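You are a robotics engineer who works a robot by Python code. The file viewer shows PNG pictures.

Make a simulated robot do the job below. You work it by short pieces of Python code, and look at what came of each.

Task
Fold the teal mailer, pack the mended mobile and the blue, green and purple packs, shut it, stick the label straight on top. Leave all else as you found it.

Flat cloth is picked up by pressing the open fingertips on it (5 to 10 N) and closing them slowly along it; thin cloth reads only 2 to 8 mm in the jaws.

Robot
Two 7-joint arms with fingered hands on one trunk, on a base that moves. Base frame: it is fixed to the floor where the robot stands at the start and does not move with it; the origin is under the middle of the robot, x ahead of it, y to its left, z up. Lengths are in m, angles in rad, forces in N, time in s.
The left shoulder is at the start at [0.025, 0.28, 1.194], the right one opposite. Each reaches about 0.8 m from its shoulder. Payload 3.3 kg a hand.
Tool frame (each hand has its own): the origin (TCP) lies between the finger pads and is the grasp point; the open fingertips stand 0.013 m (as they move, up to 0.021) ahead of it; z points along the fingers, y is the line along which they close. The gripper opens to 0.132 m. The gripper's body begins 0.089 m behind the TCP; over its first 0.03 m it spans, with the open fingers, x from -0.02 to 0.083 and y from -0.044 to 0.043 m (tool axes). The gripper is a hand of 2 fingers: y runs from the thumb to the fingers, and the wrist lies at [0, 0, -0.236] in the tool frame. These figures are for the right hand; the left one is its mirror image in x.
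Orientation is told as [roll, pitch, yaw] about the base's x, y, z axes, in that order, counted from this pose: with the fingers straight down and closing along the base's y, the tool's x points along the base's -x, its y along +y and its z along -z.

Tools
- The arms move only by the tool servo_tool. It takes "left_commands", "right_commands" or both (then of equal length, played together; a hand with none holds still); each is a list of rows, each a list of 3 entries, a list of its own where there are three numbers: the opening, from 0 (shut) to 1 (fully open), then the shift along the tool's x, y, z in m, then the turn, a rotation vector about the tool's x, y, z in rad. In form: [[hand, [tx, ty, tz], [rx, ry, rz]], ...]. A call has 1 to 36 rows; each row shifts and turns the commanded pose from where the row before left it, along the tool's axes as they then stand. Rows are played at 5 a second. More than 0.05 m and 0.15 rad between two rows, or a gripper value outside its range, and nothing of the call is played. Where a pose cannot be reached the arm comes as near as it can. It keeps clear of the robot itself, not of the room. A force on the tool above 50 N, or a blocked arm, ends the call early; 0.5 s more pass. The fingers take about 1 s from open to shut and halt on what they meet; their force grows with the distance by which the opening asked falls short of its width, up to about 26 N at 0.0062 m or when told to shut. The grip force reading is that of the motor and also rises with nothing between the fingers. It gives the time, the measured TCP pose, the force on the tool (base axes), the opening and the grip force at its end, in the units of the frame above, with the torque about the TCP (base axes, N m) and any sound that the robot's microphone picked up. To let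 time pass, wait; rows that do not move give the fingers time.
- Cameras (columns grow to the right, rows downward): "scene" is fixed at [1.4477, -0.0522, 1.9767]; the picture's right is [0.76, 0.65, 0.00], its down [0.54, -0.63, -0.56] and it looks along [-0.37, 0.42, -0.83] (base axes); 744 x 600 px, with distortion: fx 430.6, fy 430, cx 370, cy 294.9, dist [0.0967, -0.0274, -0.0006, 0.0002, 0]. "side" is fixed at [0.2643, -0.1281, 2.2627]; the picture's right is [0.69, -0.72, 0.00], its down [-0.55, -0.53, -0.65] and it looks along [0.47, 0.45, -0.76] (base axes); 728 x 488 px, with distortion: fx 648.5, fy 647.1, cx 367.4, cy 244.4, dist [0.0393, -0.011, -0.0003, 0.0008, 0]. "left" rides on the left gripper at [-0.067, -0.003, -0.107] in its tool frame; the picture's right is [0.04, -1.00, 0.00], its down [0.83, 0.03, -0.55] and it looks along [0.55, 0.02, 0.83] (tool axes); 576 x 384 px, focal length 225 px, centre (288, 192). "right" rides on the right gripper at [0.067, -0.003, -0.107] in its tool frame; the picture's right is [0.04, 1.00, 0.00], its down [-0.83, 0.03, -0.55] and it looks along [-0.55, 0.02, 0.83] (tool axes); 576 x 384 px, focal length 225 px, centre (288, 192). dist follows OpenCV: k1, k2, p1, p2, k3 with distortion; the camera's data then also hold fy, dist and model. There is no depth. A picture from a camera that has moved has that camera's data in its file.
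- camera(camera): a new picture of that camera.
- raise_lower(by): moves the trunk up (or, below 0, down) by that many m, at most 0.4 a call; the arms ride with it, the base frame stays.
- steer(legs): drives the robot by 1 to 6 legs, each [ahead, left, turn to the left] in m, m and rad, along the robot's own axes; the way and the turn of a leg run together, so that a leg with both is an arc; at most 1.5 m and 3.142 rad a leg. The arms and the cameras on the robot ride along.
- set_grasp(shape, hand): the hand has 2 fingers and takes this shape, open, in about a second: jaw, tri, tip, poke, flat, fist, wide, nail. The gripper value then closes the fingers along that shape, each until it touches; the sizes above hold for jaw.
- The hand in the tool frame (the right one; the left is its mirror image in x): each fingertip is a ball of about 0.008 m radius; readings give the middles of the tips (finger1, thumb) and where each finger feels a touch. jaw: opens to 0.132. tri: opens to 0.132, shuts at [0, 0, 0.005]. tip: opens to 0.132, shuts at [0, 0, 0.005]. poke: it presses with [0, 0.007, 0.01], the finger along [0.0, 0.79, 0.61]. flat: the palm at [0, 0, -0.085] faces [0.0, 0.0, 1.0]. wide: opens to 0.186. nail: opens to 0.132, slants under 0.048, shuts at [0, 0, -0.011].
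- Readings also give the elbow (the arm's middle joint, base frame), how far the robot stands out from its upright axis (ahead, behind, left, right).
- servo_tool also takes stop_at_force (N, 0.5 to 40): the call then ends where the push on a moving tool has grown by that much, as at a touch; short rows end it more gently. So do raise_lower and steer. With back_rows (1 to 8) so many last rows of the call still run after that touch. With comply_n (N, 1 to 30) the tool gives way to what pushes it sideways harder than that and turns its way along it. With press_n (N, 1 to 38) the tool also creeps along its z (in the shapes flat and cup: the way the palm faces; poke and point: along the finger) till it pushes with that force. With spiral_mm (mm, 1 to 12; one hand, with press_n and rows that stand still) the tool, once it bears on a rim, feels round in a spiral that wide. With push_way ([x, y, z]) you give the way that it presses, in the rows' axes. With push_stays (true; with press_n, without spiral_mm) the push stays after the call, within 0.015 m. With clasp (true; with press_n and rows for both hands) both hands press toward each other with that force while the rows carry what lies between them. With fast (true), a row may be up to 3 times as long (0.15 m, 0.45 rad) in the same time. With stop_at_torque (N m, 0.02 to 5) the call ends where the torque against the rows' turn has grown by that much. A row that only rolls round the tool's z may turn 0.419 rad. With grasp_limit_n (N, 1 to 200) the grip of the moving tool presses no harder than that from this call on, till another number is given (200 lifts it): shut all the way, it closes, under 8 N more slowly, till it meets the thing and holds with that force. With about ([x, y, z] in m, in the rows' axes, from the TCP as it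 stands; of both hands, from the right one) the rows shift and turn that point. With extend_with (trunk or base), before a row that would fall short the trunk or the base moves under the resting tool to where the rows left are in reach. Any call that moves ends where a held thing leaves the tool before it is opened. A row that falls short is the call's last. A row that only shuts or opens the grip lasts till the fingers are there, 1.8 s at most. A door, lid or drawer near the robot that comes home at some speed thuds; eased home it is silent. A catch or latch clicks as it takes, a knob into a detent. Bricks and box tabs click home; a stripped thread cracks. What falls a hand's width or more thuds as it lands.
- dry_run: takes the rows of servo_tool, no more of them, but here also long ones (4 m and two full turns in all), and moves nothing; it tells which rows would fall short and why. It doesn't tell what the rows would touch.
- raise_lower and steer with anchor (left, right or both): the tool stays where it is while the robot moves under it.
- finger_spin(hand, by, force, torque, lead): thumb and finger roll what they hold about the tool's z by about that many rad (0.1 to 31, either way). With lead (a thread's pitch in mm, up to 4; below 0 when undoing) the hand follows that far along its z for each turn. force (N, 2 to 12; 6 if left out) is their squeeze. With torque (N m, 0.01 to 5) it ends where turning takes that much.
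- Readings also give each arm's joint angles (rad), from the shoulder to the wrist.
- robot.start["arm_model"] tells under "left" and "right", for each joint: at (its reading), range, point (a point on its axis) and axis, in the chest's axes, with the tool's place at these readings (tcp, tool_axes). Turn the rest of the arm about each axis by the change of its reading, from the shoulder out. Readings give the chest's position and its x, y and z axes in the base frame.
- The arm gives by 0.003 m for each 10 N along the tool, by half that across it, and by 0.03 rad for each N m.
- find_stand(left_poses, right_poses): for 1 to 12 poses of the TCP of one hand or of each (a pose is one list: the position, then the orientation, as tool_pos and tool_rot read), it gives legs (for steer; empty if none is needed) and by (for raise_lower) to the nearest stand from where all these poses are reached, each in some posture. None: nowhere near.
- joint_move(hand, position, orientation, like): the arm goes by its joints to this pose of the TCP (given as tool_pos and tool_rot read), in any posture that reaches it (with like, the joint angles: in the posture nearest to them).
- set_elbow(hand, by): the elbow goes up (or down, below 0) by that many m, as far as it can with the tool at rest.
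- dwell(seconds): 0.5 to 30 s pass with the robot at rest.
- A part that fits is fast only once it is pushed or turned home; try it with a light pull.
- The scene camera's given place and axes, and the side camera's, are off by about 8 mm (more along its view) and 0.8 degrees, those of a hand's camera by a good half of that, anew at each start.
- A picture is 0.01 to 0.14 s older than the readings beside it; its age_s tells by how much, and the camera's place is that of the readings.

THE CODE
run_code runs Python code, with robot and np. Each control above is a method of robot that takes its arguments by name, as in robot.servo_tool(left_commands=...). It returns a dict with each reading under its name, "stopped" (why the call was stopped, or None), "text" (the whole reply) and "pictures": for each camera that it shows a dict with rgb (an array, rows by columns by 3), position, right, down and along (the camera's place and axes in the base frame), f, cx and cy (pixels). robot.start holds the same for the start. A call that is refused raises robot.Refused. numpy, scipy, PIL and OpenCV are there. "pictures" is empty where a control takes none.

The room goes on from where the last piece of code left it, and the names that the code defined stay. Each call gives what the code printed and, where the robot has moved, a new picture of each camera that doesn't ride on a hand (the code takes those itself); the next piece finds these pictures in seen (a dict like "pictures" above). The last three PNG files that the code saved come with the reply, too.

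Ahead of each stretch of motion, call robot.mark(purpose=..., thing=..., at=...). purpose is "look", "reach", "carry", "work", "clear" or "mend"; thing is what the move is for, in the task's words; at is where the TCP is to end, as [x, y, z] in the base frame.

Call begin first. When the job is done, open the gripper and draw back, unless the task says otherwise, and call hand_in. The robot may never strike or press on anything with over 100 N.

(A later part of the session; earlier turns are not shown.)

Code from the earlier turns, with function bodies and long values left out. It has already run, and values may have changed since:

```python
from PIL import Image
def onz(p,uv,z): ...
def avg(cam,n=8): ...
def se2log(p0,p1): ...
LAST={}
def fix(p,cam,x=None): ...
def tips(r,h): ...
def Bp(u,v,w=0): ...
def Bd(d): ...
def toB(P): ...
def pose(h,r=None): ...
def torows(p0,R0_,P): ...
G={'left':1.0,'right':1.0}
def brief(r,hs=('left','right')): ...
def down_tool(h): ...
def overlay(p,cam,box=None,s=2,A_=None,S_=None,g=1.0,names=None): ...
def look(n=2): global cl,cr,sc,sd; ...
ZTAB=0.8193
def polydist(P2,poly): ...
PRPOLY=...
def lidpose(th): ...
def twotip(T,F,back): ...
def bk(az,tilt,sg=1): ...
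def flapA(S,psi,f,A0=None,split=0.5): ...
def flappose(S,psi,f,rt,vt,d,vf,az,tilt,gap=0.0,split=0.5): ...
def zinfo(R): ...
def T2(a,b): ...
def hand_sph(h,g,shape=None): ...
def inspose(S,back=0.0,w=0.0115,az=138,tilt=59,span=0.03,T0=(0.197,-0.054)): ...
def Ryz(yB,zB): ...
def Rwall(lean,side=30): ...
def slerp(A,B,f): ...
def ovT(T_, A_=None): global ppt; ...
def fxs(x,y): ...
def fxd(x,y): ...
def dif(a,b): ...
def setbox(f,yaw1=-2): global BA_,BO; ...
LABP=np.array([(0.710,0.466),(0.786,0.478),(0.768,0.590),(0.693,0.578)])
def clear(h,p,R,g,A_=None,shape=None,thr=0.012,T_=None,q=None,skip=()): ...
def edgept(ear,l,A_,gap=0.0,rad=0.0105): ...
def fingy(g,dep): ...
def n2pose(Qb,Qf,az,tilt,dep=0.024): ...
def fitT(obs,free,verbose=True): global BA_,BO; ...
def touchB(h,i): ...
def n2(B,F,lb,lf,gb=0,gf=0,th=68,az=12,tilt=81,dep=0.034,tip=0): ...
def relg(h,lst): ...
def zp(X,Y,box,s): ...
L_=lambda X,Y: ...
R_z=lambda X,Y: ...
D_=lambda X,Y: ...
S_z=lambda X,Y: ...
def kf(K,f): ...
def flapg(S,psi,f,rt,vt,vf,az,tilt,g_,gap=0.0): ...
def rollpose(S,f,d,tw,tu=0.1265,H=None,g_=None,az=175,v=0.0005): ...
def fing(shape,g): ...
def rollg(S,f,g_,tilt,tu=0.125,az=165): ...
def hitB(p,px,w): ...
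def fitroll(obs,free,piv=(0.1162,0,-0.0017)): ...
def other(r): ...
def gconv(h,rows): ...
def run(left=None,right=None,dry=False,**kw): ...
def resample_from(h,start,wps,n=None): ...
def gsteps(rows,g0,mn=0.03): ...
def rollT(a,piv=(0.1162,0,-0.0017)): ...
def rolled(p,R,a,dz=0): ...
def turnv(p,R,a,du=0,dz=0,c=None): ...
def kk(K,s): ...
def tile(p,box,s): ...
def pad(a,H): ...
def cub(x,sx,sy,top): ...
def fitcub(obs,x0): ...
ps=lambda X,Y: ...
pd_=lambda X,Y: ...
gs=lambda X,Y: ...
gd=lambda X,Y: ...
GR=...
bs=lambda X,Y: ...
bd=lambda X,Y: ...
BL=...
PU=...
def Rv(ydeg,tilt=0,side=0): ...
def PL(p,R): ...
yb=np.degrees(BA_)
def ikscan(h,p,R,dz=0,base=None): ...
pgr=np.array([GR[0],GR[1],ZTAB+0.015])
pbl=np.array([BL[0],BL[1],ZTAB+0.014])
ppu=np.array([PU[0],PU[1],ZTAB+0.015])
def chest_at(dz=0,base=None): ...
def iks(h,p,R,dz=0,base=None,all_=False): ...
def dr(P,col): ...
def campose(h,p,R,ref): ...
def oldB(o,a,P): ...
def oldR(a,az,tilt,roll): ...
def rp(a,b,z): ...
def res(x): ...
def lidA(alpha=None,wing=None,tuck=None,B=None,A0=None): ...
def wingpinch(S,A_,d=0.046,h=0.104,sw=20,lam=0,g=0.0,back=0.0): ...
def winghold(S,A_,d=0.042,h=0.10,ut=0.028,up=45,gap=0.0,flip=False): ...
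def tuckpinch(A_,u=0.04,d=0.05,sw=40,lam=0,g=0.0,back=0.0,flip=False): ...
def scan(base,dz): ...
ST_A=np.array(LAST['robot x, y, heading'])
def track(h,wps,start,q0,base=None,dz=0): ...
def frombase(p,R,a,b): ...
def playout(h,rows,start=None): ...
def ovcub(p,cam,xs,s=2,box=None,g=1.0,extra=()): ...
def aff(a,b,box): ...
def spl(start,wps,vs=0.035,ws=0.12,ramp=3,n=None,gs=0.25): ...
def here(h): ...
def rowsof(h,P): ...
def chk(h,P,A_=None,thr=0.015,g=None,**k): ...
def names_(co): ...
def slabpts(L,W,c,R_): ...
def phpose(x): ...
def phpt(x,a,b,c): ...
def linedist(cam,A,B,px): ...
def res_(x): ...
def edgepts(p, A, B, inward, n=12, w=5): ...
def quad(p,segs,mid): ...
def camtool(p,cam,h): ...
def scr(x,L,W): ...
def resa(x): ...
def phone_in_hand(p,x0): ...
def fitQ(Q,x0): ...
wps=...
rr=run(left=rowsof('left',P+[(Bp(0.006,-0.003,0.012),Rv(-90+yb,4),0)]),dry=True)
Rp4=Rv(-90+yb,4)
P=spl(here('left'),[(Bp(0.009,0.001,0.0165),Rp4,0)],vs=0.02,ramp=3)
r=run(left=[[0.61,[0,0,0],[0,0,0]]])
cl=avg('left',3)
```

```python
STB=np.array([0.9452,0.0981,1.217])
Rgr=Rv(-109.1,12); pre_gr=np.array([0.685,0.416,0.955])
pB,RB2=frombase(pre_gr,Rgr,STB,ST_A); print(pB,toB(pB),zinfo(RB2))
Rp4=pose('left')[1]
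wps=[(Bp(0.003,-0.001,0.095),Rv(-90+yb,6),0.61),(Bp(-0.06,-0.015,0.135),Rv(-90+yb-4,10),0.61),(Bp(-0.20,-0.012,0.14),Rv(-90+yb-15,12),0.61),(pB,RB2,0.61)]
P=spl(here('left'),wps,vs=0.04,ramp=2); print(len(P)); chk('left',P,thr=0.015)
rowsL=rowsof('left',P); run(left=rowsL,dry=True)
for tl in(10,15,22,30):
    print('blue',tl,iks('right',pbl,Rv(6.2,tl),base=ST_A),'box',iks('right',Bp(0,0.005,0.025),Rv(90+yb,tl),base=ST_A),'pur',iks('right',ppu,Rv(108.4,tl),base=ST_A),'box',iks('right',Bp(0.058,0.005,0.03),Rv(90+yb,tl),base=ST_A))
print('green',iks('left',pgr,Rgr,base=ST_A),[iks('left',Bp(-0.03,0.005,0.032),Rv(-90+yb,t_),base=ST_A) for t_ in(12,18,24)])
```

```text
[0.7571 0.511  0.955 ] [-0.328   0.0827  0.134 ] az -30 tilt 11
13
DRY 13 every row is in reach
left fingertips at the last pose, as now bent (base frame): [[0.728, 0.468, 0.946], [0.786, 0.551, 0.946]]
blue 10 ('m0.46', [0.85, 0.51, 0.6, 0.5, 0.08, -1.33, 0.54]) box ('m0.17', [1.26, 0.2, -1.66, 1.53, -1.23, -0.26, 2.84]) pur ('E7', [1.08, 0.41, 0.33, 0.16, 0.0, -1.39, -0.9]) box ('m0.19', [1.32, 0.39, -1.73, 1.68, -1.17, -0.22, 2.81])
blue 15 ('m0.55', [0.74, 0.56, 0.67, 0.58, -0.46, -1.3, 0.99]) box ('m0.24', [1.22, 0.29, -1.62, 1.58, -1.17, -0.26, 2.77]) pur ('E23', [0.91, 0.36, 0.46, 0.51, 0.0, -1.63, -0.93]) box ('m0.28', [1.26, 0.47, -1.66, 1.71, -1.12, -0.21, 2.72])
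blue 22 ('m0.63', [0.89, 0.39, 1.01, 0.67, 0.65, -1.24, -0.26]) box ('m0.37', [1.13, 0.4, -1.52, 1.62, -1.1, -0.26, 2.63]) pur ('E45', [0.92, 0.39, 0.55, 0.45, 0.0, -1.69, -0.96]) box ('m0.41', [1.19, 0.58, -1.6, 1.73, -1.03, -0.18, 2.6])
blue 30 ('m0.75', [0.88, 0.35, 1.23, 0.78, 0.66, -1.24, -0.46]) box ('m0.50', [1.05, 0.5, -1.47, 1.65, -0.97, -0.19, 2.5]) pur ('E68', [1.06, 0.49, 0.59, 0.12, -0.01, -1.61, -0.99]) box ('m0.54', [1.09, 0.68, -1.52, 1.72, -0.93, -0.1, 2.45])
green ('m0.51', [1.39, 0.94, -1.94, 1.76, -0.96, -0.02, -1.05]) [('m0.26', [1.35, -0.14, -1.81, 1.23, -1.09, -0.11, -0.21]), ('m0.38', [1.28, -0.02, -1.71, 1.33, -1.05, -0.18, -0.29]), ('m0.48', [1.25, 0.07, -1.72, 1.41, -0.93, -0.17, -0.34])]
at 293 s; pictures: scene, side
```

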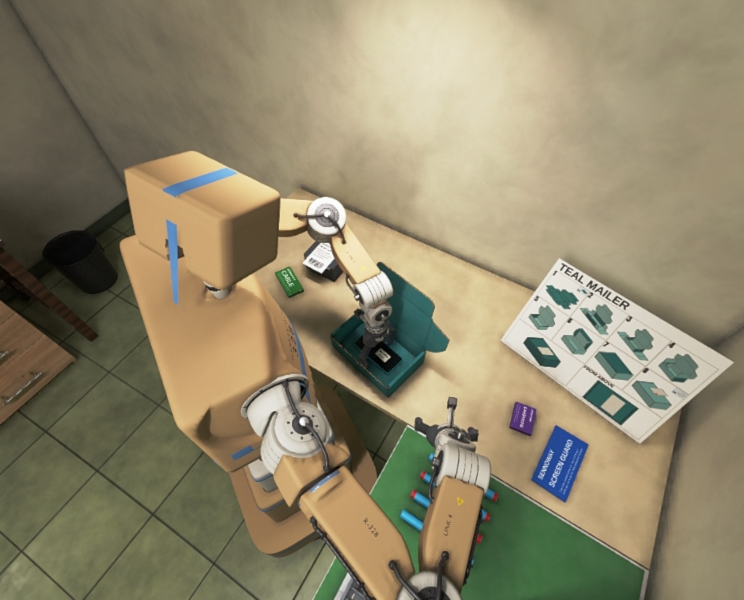

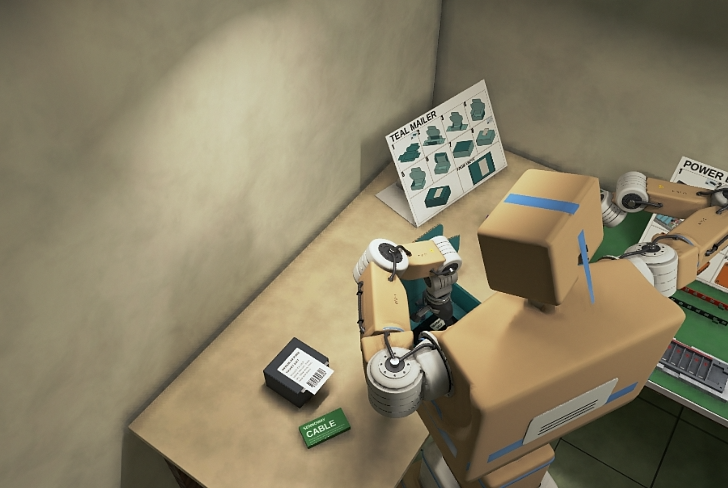

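```python
pR_,RR_=frombase(*pose('right'),ST_A,STB)
for tl in(15,22,28):
    track('right',[(pbl+[0,-0.02,0.1],Rv(6.2,tl)),(pbl,Rv(6.2,tl))],(pR_,RR_),LAST['right_joint angles'],base=ST_A)
robot.mark(purpose="reach", thing="green pack", at=[float(x) for x in pre_gr])
r=run(left=rowsL); print(other(r))
cur=np.array(r['robot x, y, heading']); leg=[float(x) for x in se2log(cur,ST_A)]; print(cur,leg)
```

```text
maxerr 0.0 minmargin 0.03 end [1.24, 0.75, -2.08, 0.29, -0.72, 0.67, 2.92] maxstep 0.19
maxerr 0.0 minmargin 0.04 end [1.09, 0.91, -1.4, 0.44, -0.9, 0.29, 2.53] maxstep 0.17
maxerr 0.0 minmargin 0.04 end [0.86, 1.0, -0.94, 0.6, -0.9, 0.13, 2.4] maxstep 0.13
t 295.8 stopped: None {"left joints allow a turn about the tool's z of": [2.094, -3.84]}
  left tcpB [-0.3269  0.0822  0.13  ] zB [ 0.19 -0.11 -0.98] F_B [-0.5  0.2  0. ] gap 0.0816 gf 0.0 tipsB [[-0.3504, 0.0403, 0.125], [-0.3009, 0.1245, 0.1252]] q [1.82, 1.02, -2.03, 2.0, -1.15, 0.17, -0.86]
[]
[0.9452 0.098  1.219 ] [-0.02068215286001031, -0.038305208196594706, 0.2729999999999999]
at 296 s; pictures: scene, side
```

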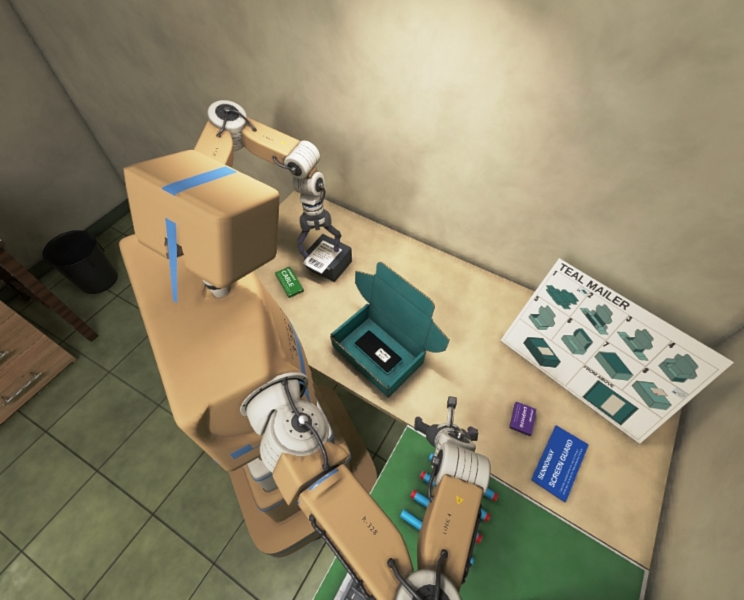

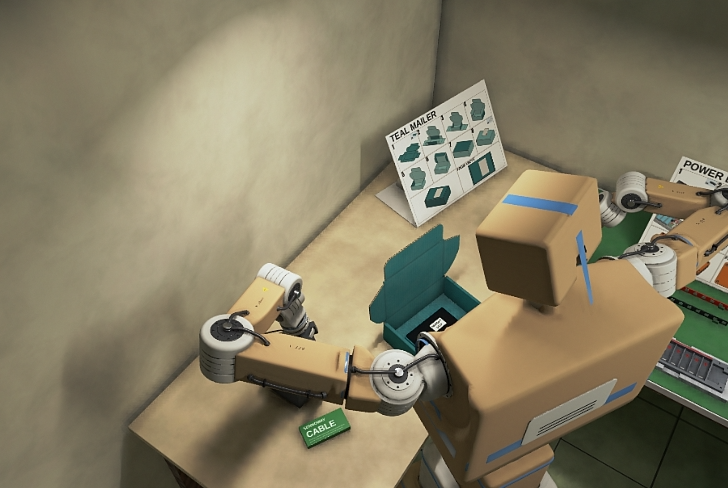

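```python
r=robot.steer(legs=[leg]); brief(r); print(other(r), r['robot x, y, heading'])
look(3)
Image.fromarray(ovcub(cl,'left',[GR],2)).save('a.png')
print(pose('left')[0],pose('right')[0])
```

```text
t 297.5 stopped: None {}
  left tcpB [-0.3914 -0.0159  0.1311] zB [ 0.2  -0.05 -0.98] F_B [0.6 0.7 0.3] gap 0.0816 gf 0.0 tipsB [[-0.403, -0.0626, 0.1261], [-0.3777, 0.0318, 0.1263]] q [1.82, 1.02, -2.03, 2.01, -1.15, 0.17, -0.85]
  right tcpB [ 0.2506 -0.0015  0.1493] zB [-0.38  0.34 -0.86] F_B [-0.6 -0.2  0.6] gap 0.1055 gf 0.1 tipsB [[0.2878, 0.0473, 0.1455], [0.2096, -0.0469, 0.144]] q [1.18, 1.45, -1.35, 2.24, -0.92, -0.09, 2.97]
[] [0.9809, 0.0659, 1.492]
[0.6867 0.4172 0.9521] [1.328  0.3849 0.9703]
at 298 s; pictures: scene, side, a.png
```

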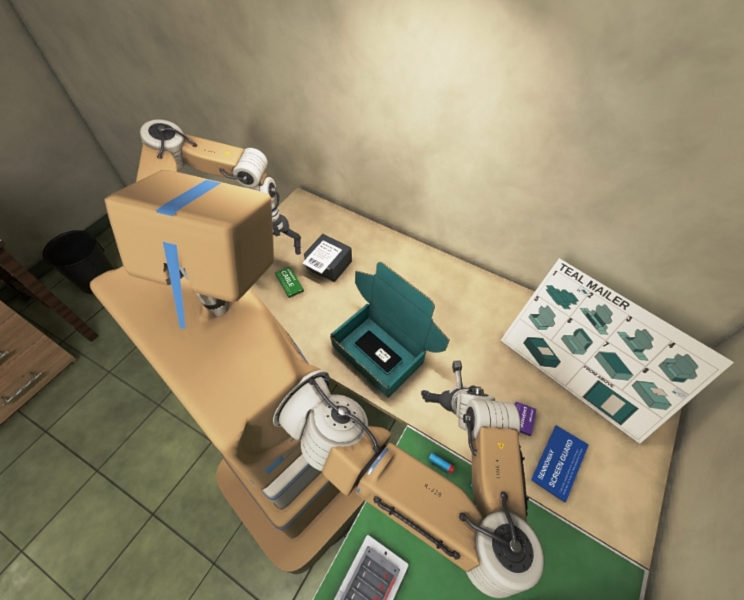

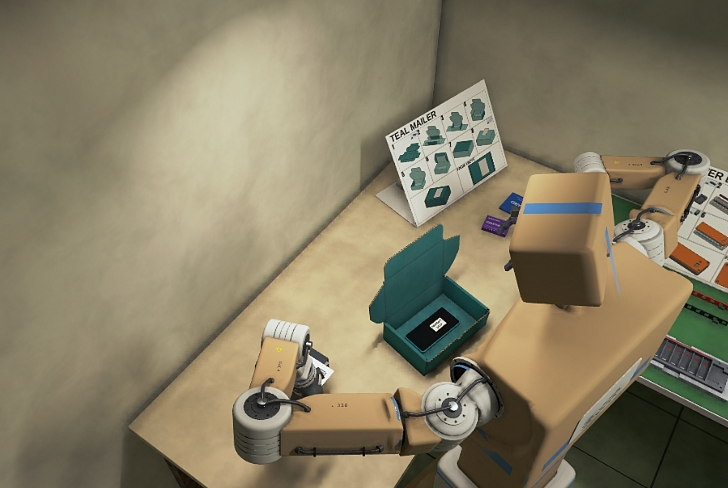

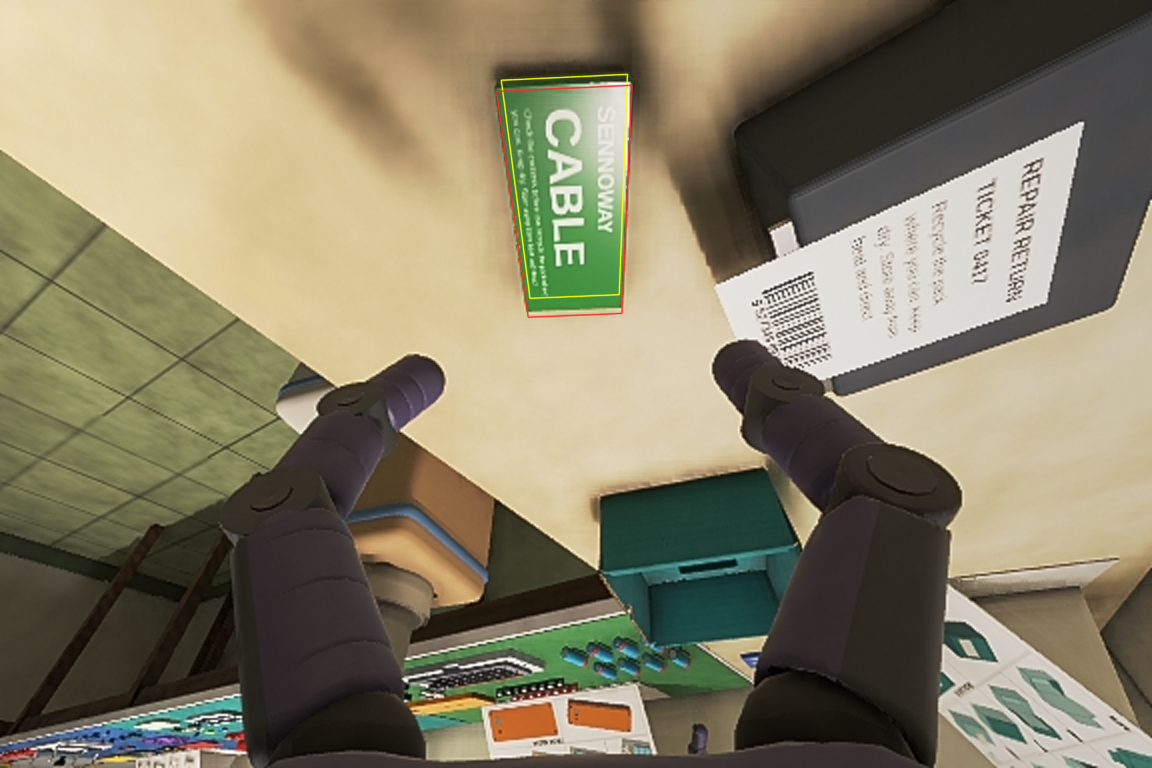

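```python
cf=fix(cl,'left'); print('label corner',onz(cf,[(357.3,142)],0.896),'printer',onz(cf,[(395,98),(386,113)],0.897), onz(cf,[(367,66)],ZTAB))
eL=np.array([np.cos(GR[2]),np.sin(GR[2]),0])
def prd(p,R_,g):
    nm,C,rad=hand_sph('left',g); W_=p+C@R_.T
    d1=np.hypot(polydist(W_[:,:2],LABP),np.abs(W_[:,2]-0.896))-rad; d2=np.hypot(polydist(W_[:,:2],PRPOLY),np.maximum(W_[:,2]-0.897,0))-rad
    return (nm[d1.argmin()],round(d1.min()*1000),nm[d2.argmin()],round(d2.min()*1000))
for tl in(0,12,25,35,-15):
  for sdd in(0,):
    for off in(0,-0.008):
        R_=Rv(-109.1,tl,sdd); c=np.r_[GR[:2],ZTAB+0.0125]+eL*off; print(tl,sdd,off,prd(c-R_[:,2]*0.005,R_,0.5))
for hd in(-19.1,160.9):
  for tl in(-20,-10,0,10,20):
    R_=Rv(hd,tl); c=np.r_[GR[:2],ZTAB+0.0125]; print(hd,tl,prd(c-R_[:,2]*0.005,R_,0.95),iks('left',c,R_),iks('left',Bp(-0.01,0.005,0.032),Rv(hd+19.1+yb,tl)))
```

```text
label corner [[0.7078 0.4658 0.896 ]] printer [[0.6825 0.4938 0.897 ]
 [0.691  0.4876 0.897 ]] [[0.6873 0.4955 0.8193]]
0 0 0 ('t2', -3, 't2', -10)
0 0 -0.008 ('t2', 1, 't2', -3)
12 0 0 ('t2', 5, 't1', 0)
12 0 -0.008 ('t2', 12, 'ttip', 5)
25 0 0 ('t2', 17, 't0', 1)
25 0 -0.008 ('t2', 23, 'ttip', 5)
35 0 0 ('t2', 25, 'ttip', 1)
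35 0 -0.008 ('t2', 31, 'ttip', 5)
-15 0 0 ('t2', 3, 't2', -6)
-15 0 -0.008 ('t2', 0, 't2', -9)
-19.1 -20 ('palm', 22, 'palm', 20) ('m0.30', [1.51, 0.46, -2.22, 1.39, -1.16, 0.28, 0.68]) ('E128', [0.94, -0.38, -0.12, 0.32, -0.46, -1.65, -0.52])
-19.1 -10 ('palm', 36, 'palm', 33) ('m0.37', [1.51, 0.63, -2.14, 1.65, -1.1, 0.02, 0.76]) ('E101', [0.89, -0.38, -0.27, 0.45, -1.04, -1.58, 0.06])
-19.1 0 ('palm', 51, 'palm', 48) ('m0.43', [1.47, 0.79, -2.06, 1.86, -1.04, -0.23, 0.77]) ('E50', [0.5, -0.38, -0.7, 1.11, 0.04, -1.77, -0.79])
-19.1 10 ('palm', 66, 'palm', 62) ('m0.48', [1.29, 0.96, -1.88, 2.0, -0.99, -0.48, 0.67]) ('m0.05', [0.45, -0.35, -0.92, 1.28, 0.08, -1.72, -0.68])
-19.1 20 ('palm', 80, 'ftip', 69) ('m0.42', [0.5, 1.06, -0.98, 2.09, -1.04, -0.75, 0.34]) ('m0.16', [0.48, -0.25, -1.16, 1.39, 0.15, -1.67, -0.54])
160.9 -20 ('cam', 54, 'cam', 52) ('m0.35', [1.28, 1.07, -2.01, 2.12, -0.66, -0.67, -2.65]) ('m0.16', [0.48, -0.25, -1.17, 1.39, 0.18, -1.67, 2.57])
160.9 -10 ('cam', 41, 'cam', 40) ('m0.50', [1.36, 0.94, -1.98, 2.01, -0.94, -0.47, -2.45]) ('m0.05', [0.45, -0.35, -0.92, 1.28, 0.1, -1.72, 2.45])
160.9 0 ('cam', 31, 'cam', 30) ('m0.45', [1.48, 0.78, -2.09, 1.86, -1.02, -0.22, -2.37]) ('E50', [0.5, -0.38, -0.71, 1.11, 0.07, -1.77, 2.33])
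160.9 10 ('cam', 17, 'cam', 16) ('m0.38', [1.52, 0.63, -2.16, 1.66, -1.08, 0.03, -2.38]) ('E101', [0.98, -0.38, -0.34, 0.31, -1.09, -1.45, -2.98])
160.9 20 ('cam', 1, 'cam', 0) ('m0.32', [1.52, 0.45, -2.24, 1.4, -1.14, 0.29, -2.46]) ('E131', [0.9, -0.38, -0.13, 0.39, -0.42, -1.69, 2.58])
at 298 s; pictures: none, as the robot has not moved
```

```python
PRBODY=[np.array(p) for p in((0.6709,0.6012),(0.7867,0.6182),(0.8026,0.5093),(0.6850,0.4915))]
print(onz(cf,[(385,113),(391,127),(396,110)],0.890))
TBAR=[np.array(p) for p in((0.697,0.494),(0.699,0.483),(0.795,0.497),(0.793,0.508))]
def prd(p,R_,g):
    nm,C,rad=hand_sph('left',g); W_=p+C@R_.T
    d1=np.hypot(polydist(W_[:,:2],LABP),np.abs(W_[:,2]-0.896))-rad; d2=np.hypot(polydist(W_[:,:2],PRBODY),np.maximum(W_[:,2]-0.897,0))-rad; d3=np.hypot(polydist(W_[:,:2],TBAR),np.abs(W_[:,2]-0.892))-rad
    return (nm[d1.argmin()],round(d1.min()*1000),nm[d2.argmin()],round(d2.min()*1000),round(d3.min()*1000))
for tl in(15,22,30):
  for sdd in(0,4,-4):
    for off in(0,-0.008):
        R_=Rv(-109.1,tl,sdd); c=np.r_[GR[:2],ZTAB+0.0125]+eL*off; print(tl,sdd,off,prd(c-R_[:,2]*0.005,R_,0.5),R_[:,1].round(2))
for tl in(15,18,22,26):
    for u_ in(-0.03,-0.01): print(tl,u_,clear('left',Bp(u_,0.005,0.031),Rv(-90+yb,tl),0.52,thr=0.018,skip=('base',)))
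```

```text
[[0.6952 0.4888 0.89  ]
 [0.7085 0.4922 0.89  ]
 [0.6958 0.4962 0.89  ]]
15 0 0 ('t2', 8, 't2', 15, 8) [-0.33 -0.94  0.  ]
15 0 -0.008 ('t2', 15, 't2', 11, 9) [-0.33 -0.94  0.  ]
15 4 0 ('t2', 9, 't2', 17, 10) [-0.31 -0.95 -0.07]
15 4 -0.008 ('t2', 15, 't2', 14, 11) [-0.31 -0.95 -0.07]
15 -4 0 ('t2', 7, 't2', 12, 6) [-0.34 -0.94  0.07]
15 -4 -0.008 ('t2', 13, 't2', 8, 7) [-0.34 -0.94  0.07]
22 0 0 ('t2', 14, 't2', 12, 10) [-0.33 -0.94  0.  ]
22 0 -0.008 ('t2', 20, 't2', 9, 13) [-0.33 -0.94  0.  ]
22 4 0 ('t2', 15, 't2', 15, 12) [-0.3  -0.95 -0.06]
22 4 -0.008 ('t2', 21, 't2', 12, 15) [-0.3  -0.95 -0.06]
22 -4 0 ('t2', 13, 't2', 9, 7) [-0.35 -0.93  0.06]
22 -4 -0.008 ('t2', 19, 't2', 6, 11) [-0.35 -0.93  0.06]
30 0 0 ('t2', 21, 't2', 9, 14) [-0.33 -0.94  0.  ]
30 0 -0.008 ('t2', 27, 't2', 9, 18) [-0.33 -0.94  0.  ]
30 4 0 ('t2', 22, 't2', 13, 16) [-0.29 -0.95 -0.06]
30 4 -0.008 ('t2', 28, 't2', 13, 20) [-0.29 -0.95 -0.06]
30 -4 0 ('t2', 20, 't2', 7, 12) [-0.36 -0.93  0.06]
30 -4 -0.008 ('t2', 26, 't2', 5, 17) [-0.36 -0.93  0.06]
15 -0.03 {'t1-B': 16, 't2-B': 14, 't1-lid': 16, 't2-lid': 14}
15 -0.01 {'t1-B': 16, 't2-B': 14, 't1-lid': 16, 't2-lid': 14}
18 -0.03 {'t1-B': 16, 't2-B': 14, 't1-lid': 16, 't2-lid': 14}
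18 -0.01 {'t1-B': 16, 't2-B': 14, 't1-lid': 16, 't2-lid': 14}
22 -0.03 {'t1-B': 16, 't2-B': 14, 't1-lid': 17, 't2-lid': 13}
22 -0.01 {'t1-B': 16, 't2-B': 14, 't1-lid': 17, 't2-lid': 13, 'cam-oL': 16, 'cam-sL': 15, 'cam-iL': 16}
26 -0.03 {'t1-B': 16, 't2-B': 13, 't1-lid': 17, 't2-lid': 13, 'cam-oL': 17, 'cam-sL': 16}
26 -0.01 {'t1-B': 16, 't2-B': 13, 't1-lid': 17, 't2-lid': 13, 'cam-oL': 9, 'cam-sL': 8, 'cam-iL': 11}
at 298 s; pictures: none, as the robot has not moved
```

```python
Rgr=Rv(-109.1,22); nG=np.array([np.sin(-GR[2]),np.cos(GR[2]),0])
cg=np.r_[GR[:2],0.8325]+eL*(-0.004)-nG*0.0025; pgr=cg-Rgr[:,2]*0.005
PLw=spl(here('left'),[(pgr-Rgr[:,2]*0.062-nG*0.006,Rv(-109.1,20),0.52),(pgr-Rgr[:,2]*0.014,Rgr,0.52)],vs=0.03,ramp=2,n=11)
for w in PLw+[(pgr,Rgr,0.52)]: print(w[0].round(3),prd(*w))
Rbl=Rv(6.2,22); pre_bl=pbl-Rbl[:,2]*0.035
PRw=spl(here('right'),[(np.array([1.50,0.42,0.95]),slerp(pose('right')[1],Rbl,0.55),0.8),(pre_bl,Rbl,0.8)],vs=0.04,ramp=2,n=11); print(len(PLw),len(PRw))
chk('right',PRw,thr=0.02)
rl,rr_=gsteps(rowsof('left',PLw),G['left']),rowsof('right',PRw)
run(left=rl,right=rr_+torows(PRw[-1][0],PRw[-1][1],[(pbl,Rbl,0.8)]),dry=True)
```

```text
[0.683 0.417 0.948] ('ttip', 39, 'ttip', 47, 46)
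[0.676 0.417 0.939] ('ttip', 34, 'ttip', 40, 39)
[0.67  0.416 0.929] ('ttip', 29, 'ttip', 34, 34)
[0.665 0.416 0.919] ('ttip', 27, 'ttip', 30, 30)
[0.662 0.416 0.908] ('ttip', 26, 'ttip', 28, 27)
[0.661 0.415 0.897] ('ttip', 27, 't0', 27, 27)
[0.661 0.415 0.885] ('t0', 28, 't1', 24, 27)
[0.665 0.415 0.874] ('t1', 27, 't1', 21, 24)
[0.67  0.415 0.864] ('t1', 25, 't2', 17, 20)
[0.676 0.415 0.855] ('t2', 21, 't2', 12, 15)
[0.679 0.415 0.85 ] ('t2', 18, 't2', 11, 12)
[0.684 0.413 0.837] ('t2', 18, 't2', 12, 12)
11 11
DRY 12 every row is in reach
left fingertips at the last pose, as now bent (base frame): [[0.666, 0.369, 0.845], [0.697, 0.461, 0.845]]
right fingertips at the last pose, as now bent (base frame): [[1.684, 0.488, 0.829], [1.563, 0.474, 0.829]]
at 298 s; pictures: scene, side
```

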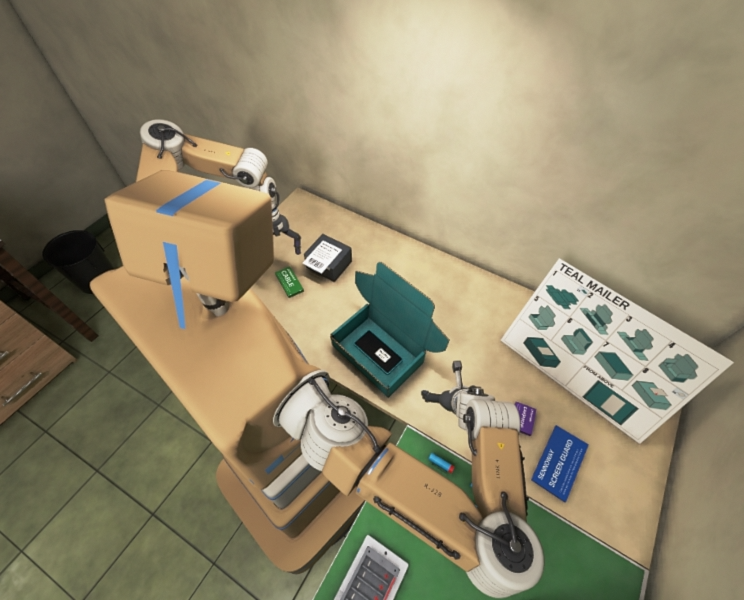

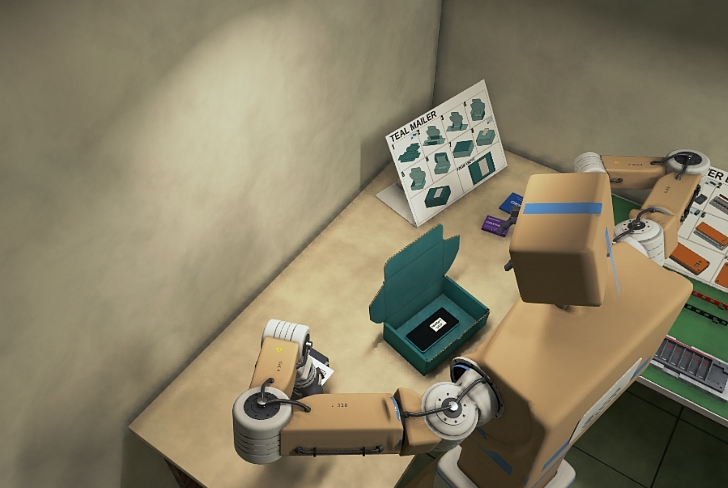

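```python
robot.mark(purpose="reach", thing="blue pack (right hand), green pack (left hand)", at=[float(x) for x in pbl])
r=run(left=rl,right=rr_); print(tips(r,'left'),tips(r,'right'),other(r))
cl=avg('left',4); cr=avg('right',6)
Image.fromarray(ovcub(cl,'left',[GR],2)).save('a.png'); Image.fromarray(ovcub(cr,'right',[BL,PU],2)).save('b.png')
```

```text
t 300.2 stopped: None {"left joints allow a turn about the tool's z of": [1.92, -4.363], "right joints allow a turn about the tool's z of": [1.047, -6.283]}
  left tcpB [-0.3983 -0.0166  0.0289] zB [ 0.36 -0.1  -0.93] F_B [ 0.   0.7 -0.4] gap 0.0682 gf 0.1 tipsB [[-0.4073, -0.0576, 0.0241], [-0.3854, 0.024, 0.0241]] q [1.49, 1.01, -2.08, 1.69, -0.84, 0.24, -1.16]
  right tcpB [0.5422 0.1006 0.0453] zB [-0.07  0.37 -0.93] F_B [ 0.8  0.3 -0.3] gap 0.1055 gf 0.1 tipsB [[0.602, 0.1138, 0.0399], [0.4817, 0.0911, 0.0409]] q [1.12, 1.08, -1.39, 0.74, -0.93, 0.22, 2.63]
[[0.6678 0.3768 0.8451]
 [0.6956 0.4566 0.8451]] [[1.6869 0.4742 0.8609]
 [1.5653 0.4604 0.8619]] []
at 300 s; pictures: scene, side, a.png, b.png
```

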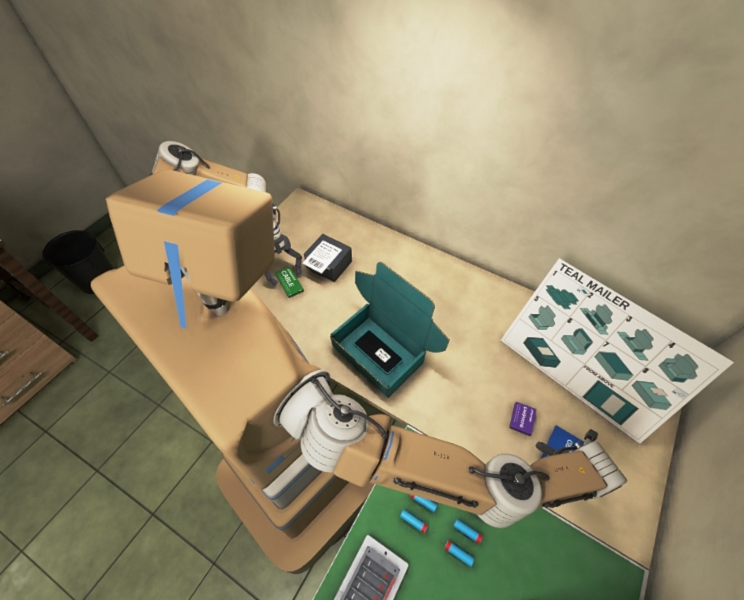

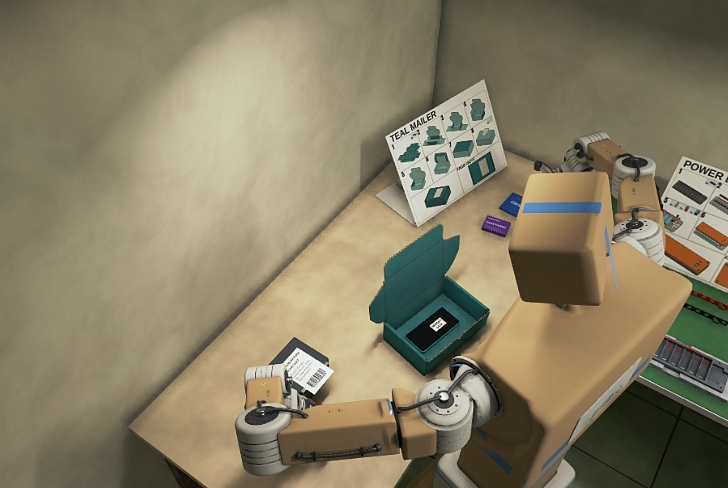

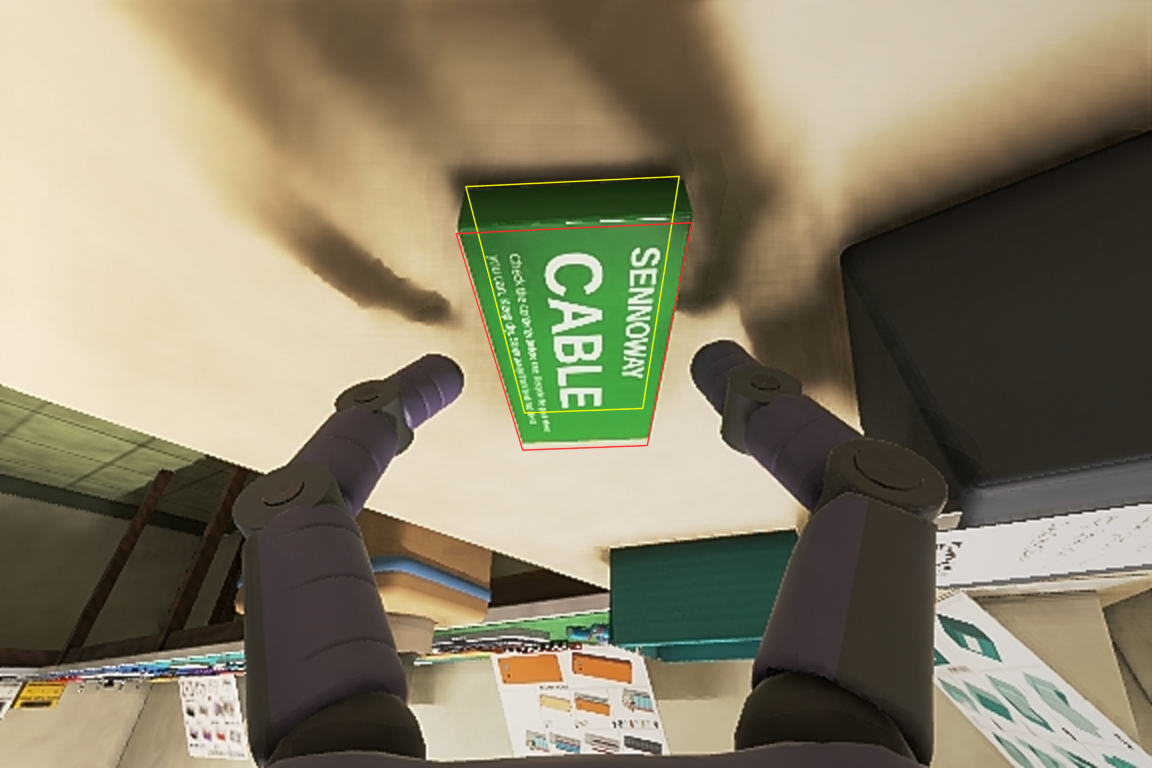

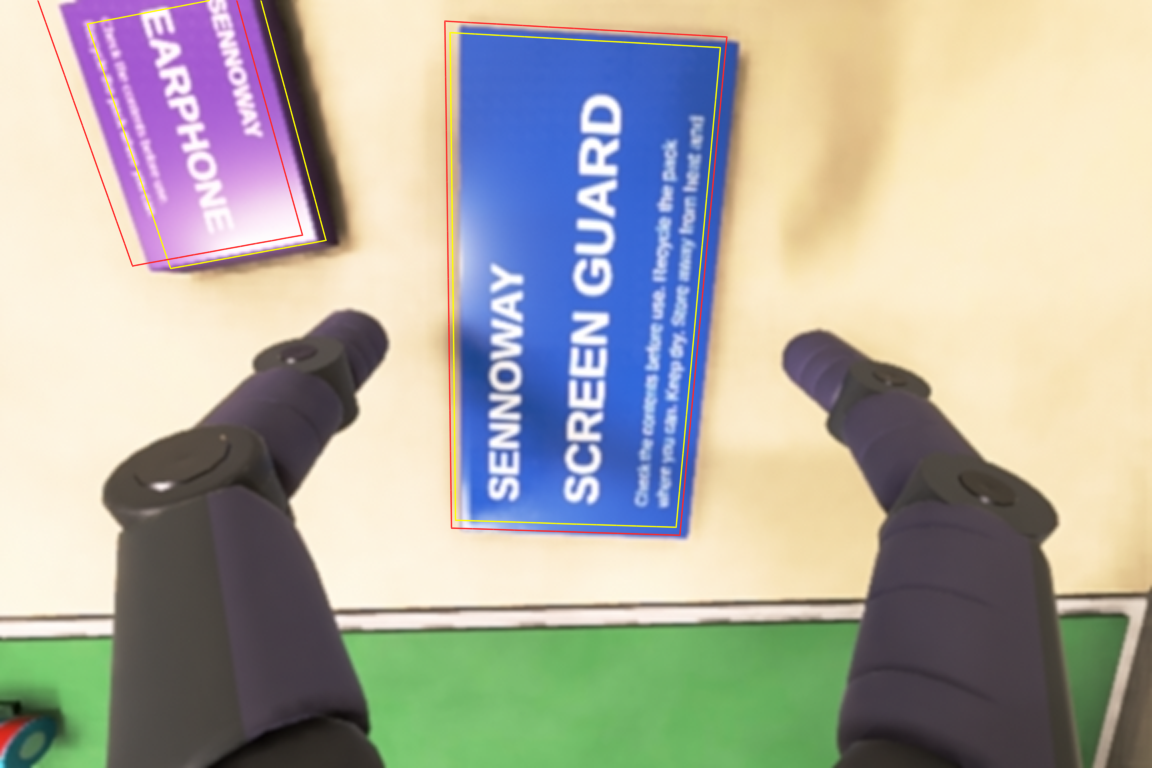

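```python
cf=fix(cr,'right'); Cb=onz(cf,(np.array([(459,26),(739,42),(687,538),(459,530)])+.5)/2-.5,ZTAB+0.0065)
cb=Cb.mean(0); e_=(Cb[0]+Cb[1]-Cb[2]-Cb[3])/2; w_=(Cb[1]+Cb[2]-Cb[0]-Cb[3])/2
print(cb,np.linalg.norm(e_),np.linalg.norm(w_),np.degrees(np.arctan2(e_[1],e_[0])),np.degrees(np.arctan2(w_[1],w_[0])))
Cp=onz(cf,(np.array([(150,269),(319,241)])+.5)/2-.5,ZTAB+0.0135); print(Cp,cub(PU,-1,1,1),cub(PU,-1,-1,1))
Rbl=Rv(6.2,22); tb=np.r_[cb[:2],0.8335]; pbl=tb-Rbl[:,2]*0.005
PRw=spl(here('right'),[(pbl,Rbl,0.75)],vs=0.012,ramp=2,n=4); PLw=spl(here('left'),[(pgr+[0.001,-0.0005,0],Rgr,0.52)],vs=0.012,ramp=2,n=len(PRw))
r=run(left=rowsof('left',PLw),right=gsteps(rowsof('right',PRw),G['right'])); print(tips(r,'left'),tips(r,'right'),r['left_force'],r['right_force'])
if abs(r['left_force'][2])<3:
    r=run(left=[[0.0,[0,0,0],[0,0,0]]],grasp_limit_n=10); print(r['left_fingertips'],r['left_force'])
cl=avg('left',3); cr=avg('right',4)
Image.fromarray(ovcub(cl,'left',[],2)).save('a.png'); Image.fromarray(ovcub(cr,'right',[],2)).save('b.png')
```

```text
[1.6263 0.4771 0.8258] 0.16391915077731162 0.0844115157933913 95.76599353650258 6.036772791572103
[[1.4904 0.4696 0.8328]
 [1.5415 0.4859 0.8328]] [1.485  0.4699 0.8328] [1.5364 0.487  0.8328]
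t 302.0 stopped: None {"left joints allow a turn about the tool's z of": [1.92, -4.363], "right joints allow a turn about the tool's z of": [0.524, -6.283]}
  left tcpB [-0.392  -0.0215  0.0161] zB [ 0.36 -0.1  -0.93] F_B [-0.   0.1 -0.9] gap 0.0682 gf 0.1 tipsB [[-0.4006, -0.0626, 0.0113], [-0.3795, 0.0193, 0.0113]] q [1.45, 1.0, -2.08, 1.68, -0.81, 0.21, -1.15]
  right tcpB [0.5407 0.111  0.0178] zB [-0.07  0.37 -0.93] F_B [-0.5  0.8  0.5] gap 0.0968 gf 0.1 tipsB [[0.5961, 0.123, 0.0133], [0.4833, 0.1015, 0.0143]] q [1.12, 0.96, -1.52, 0.55, -0.83, 0.34, 2.65]
[[0.6742 0.3713 0.8323]
 [0.7011 0.4514 0.8323]] [[1.6817 0.4839 0.8343]
 [1.5676 0.4706 0.8353]] [0.0, 0.1, -0.9] [-0.4, 0.8, 0.5]
t 303.5 stopped: None {'left_mean force': [-0.02, 0.11, -0.06], 'left_touch': [[0.0001, 0.0283, 0.005], [0.0002, -0.027, 0.0046]], 'right_mean force': [-0.16, -0.02, -0.03], "left joints allow a turn about the tool's z of": [1.92, -4.363]}
  left tcpB [-0.392  -0.0215  0.016 ] zB [ 0.36 -0.1  -0.93] F_B [-0.9  1.4  0.6] gap 0.0492 gf 9.7 tipsB [[-0.3981, -0.0543, 0.0119], [-0.3823, 0.0098, 0.0109]] q [1.45, 1.0, -2.08, 1.68, -0.81, 0.21, -1.15]
[[0.0006, 0.0333, 0.0048], [-0.0005, -0.0327, 0.0052]] [-0.8, 1.5, 0.6]
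at 304 s; pictures: scene, side, a.png, b.png
```

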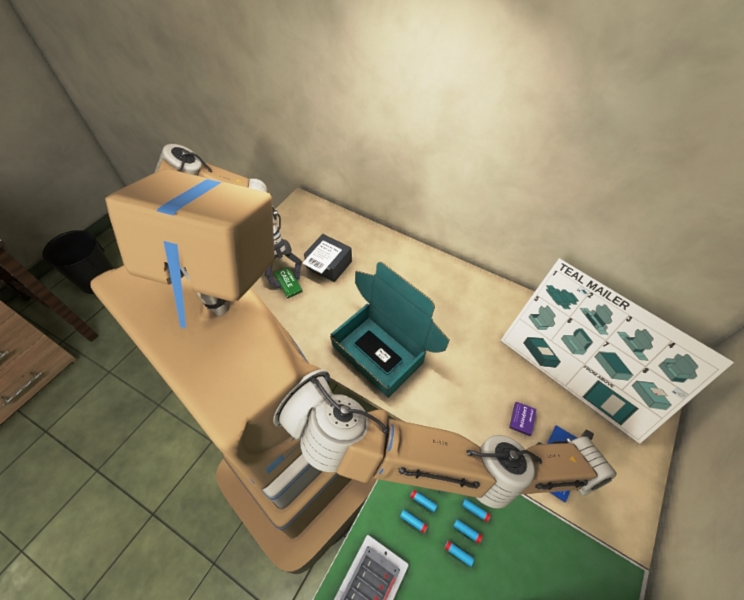

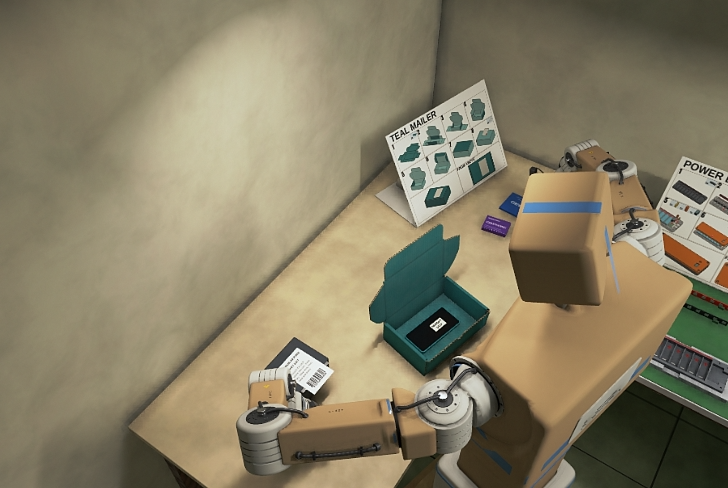

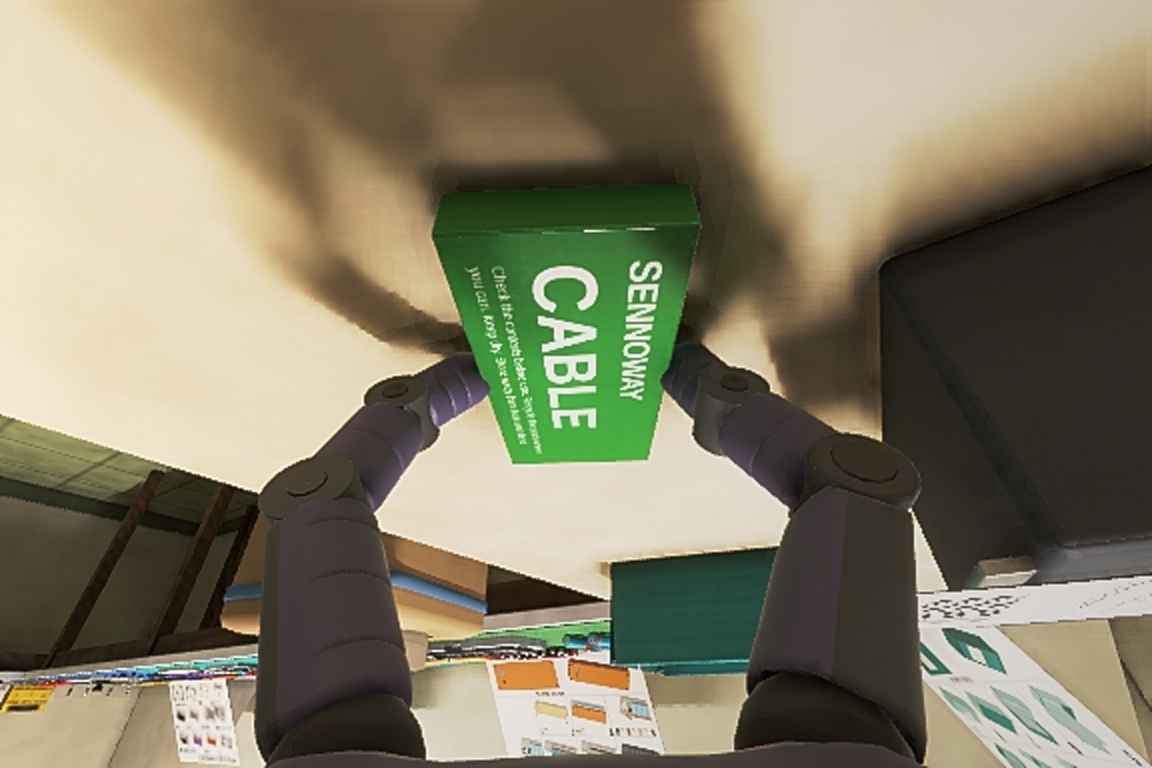

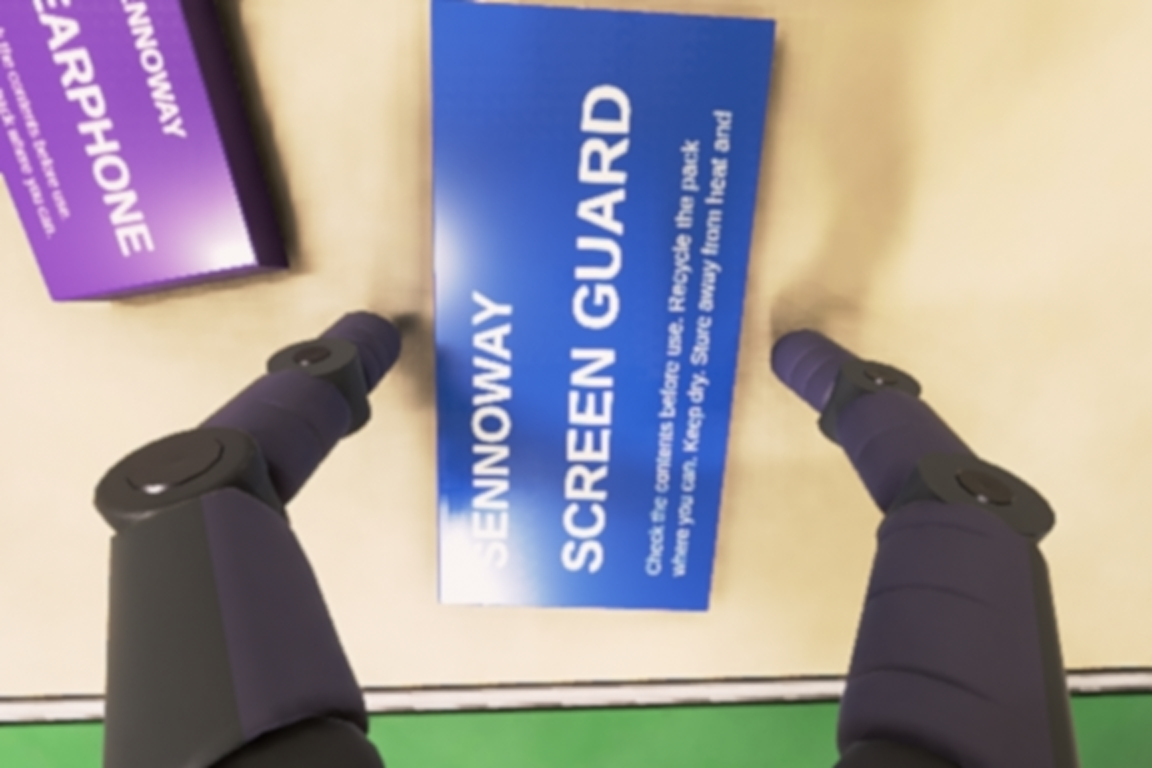

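```python
dn=np.array(down_tool('right'))
rows=[[0.75,(dn*0.001).tolist(),[-0.008,0,0]],[0.75,[0,0,0],[0,0,0]],[0.75,[0,0,0],[0,0,0]]]
r=run(right=rows,press_n=3,push_way=dn.tolist()); print(tips(r,'right'),r['right_fingertips'],r.get('right_touch'),r['right_force'])
```

```text
t 304.5 stopped: None {'left_mean force': [-0.11, -0.2, 0.04], 'left_touch': [[-0.0004, 0.0282, 0.0053], [-0.0005, -0.0266, 0.0051]], 'right_mean force': [-0.01, -0.35, 0.1], 'right_touch': [[-0.0047, 0.0607, 0.0141], None], "right joints allow a turn about the tool's z of": [0.524, -6.283]}
  right tcpB [0.541  0.1117 0.0126] zB [-0.06  0.37 -0.93] F_B [0.1 0.1 0.9] gap 0.0968 gf 0.0 tipsB [[0.5964, 0.1234, 0.0086], [0.4835, 0.1026, 0.0086]] q [1.11, 0.96, -1.51, 0.55, -0.82, 0.32, 2.65]
[[1.6821 0.4842 0.8296]
 [1.5679 0.4717 0.8296]] [[0.0001, 0.0566, 0.0049], [-0.0004, -0.0582, 0.0036]] [[-0.0047, 0.0607, 0.0141], None] [0.1, 0.1, 0.9]
at 305 s; pictures: scene, side
```

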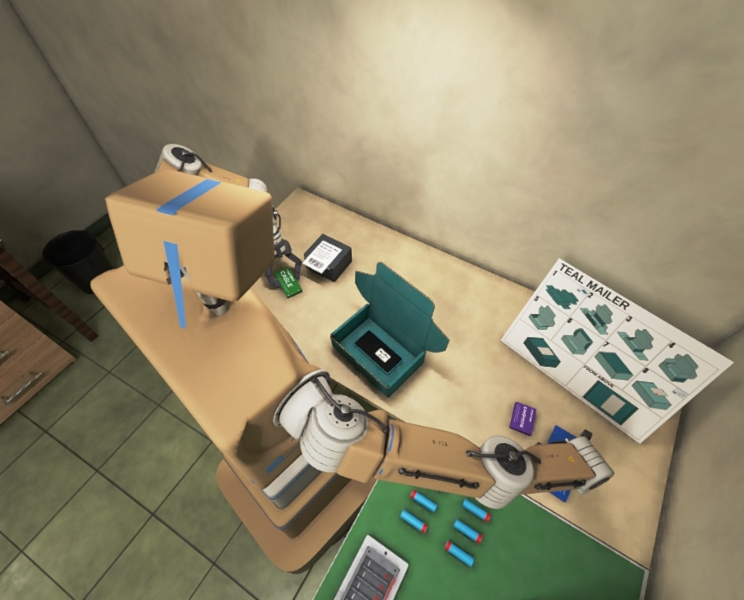

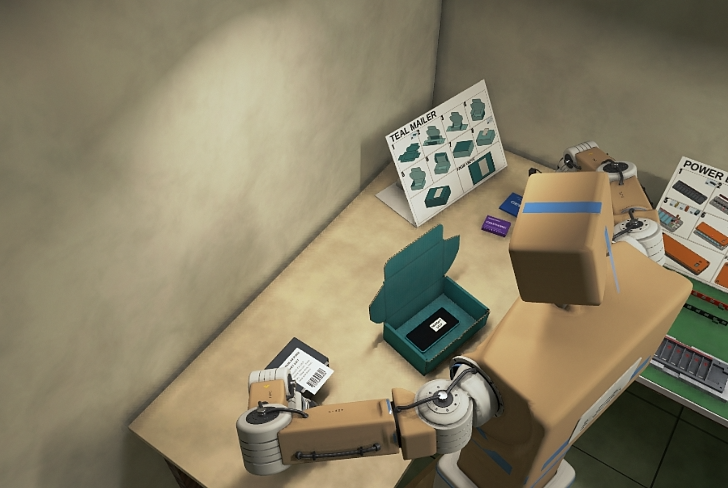

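```python
dn=np.array(down_tool('right'))
rows=[[0.75,[0,0,0],[0,0,0]],[0.0,[0,0,0],[0,0,0]]]
r=run(right=rows,press_n=3,push_way=dn.tolist(),grasp_limit_n=7); print(tips(r,'right'),r['right_fingertips'],r.get('right_touch'),r['right_force'])
cr=avg('right',4); cr_0=cr; Image.fromarray(ovcub(cr,'right',[],2)).save('b.png')
```

```text
t 305.6 stopped: None {'left_mean force': [-0.17, 0.37, -0.03], 'left_touch': [[0.0006, 0.0281, 0.0044], [0.0001, -0.0276, 0.0058]], 'right_mean force': [-0.16, 0.28, 3.24], 'right_touch': [[-0.0052, 0.0536, 0.0145], [-0.005, -0.06, 0.0134]], "right joints allow a turn about the tool's z of": [0.524, -6.283]}
  right tcpB [0.5427 0.1111 0.0136] zB [-0.06  0.37 -0.93] F_B [2.1 0.2 4. ] gap 0.0869 gf 0.0 tipsB [[0.5926, 0.1213, 0.009], [0.4895, 0.1032, 0.0095]] q [1.11, 0.95, -1.52, 0.53, -0.82, 0.34, 2.65]
[[1.678  0.4824 0.83  ]
 [1.574  0.4719 0.8305]] [[-0.0005, 0.0508, 0.0051], [-0.0002, -0.0538, 0.004]] [[-0.0052, 0.0536, 0.0145], [-0.005, -0.06, 0.0134]] [2.1, 0.0, 4.0]
at 306 s; pictures: scene, side, b.png
```

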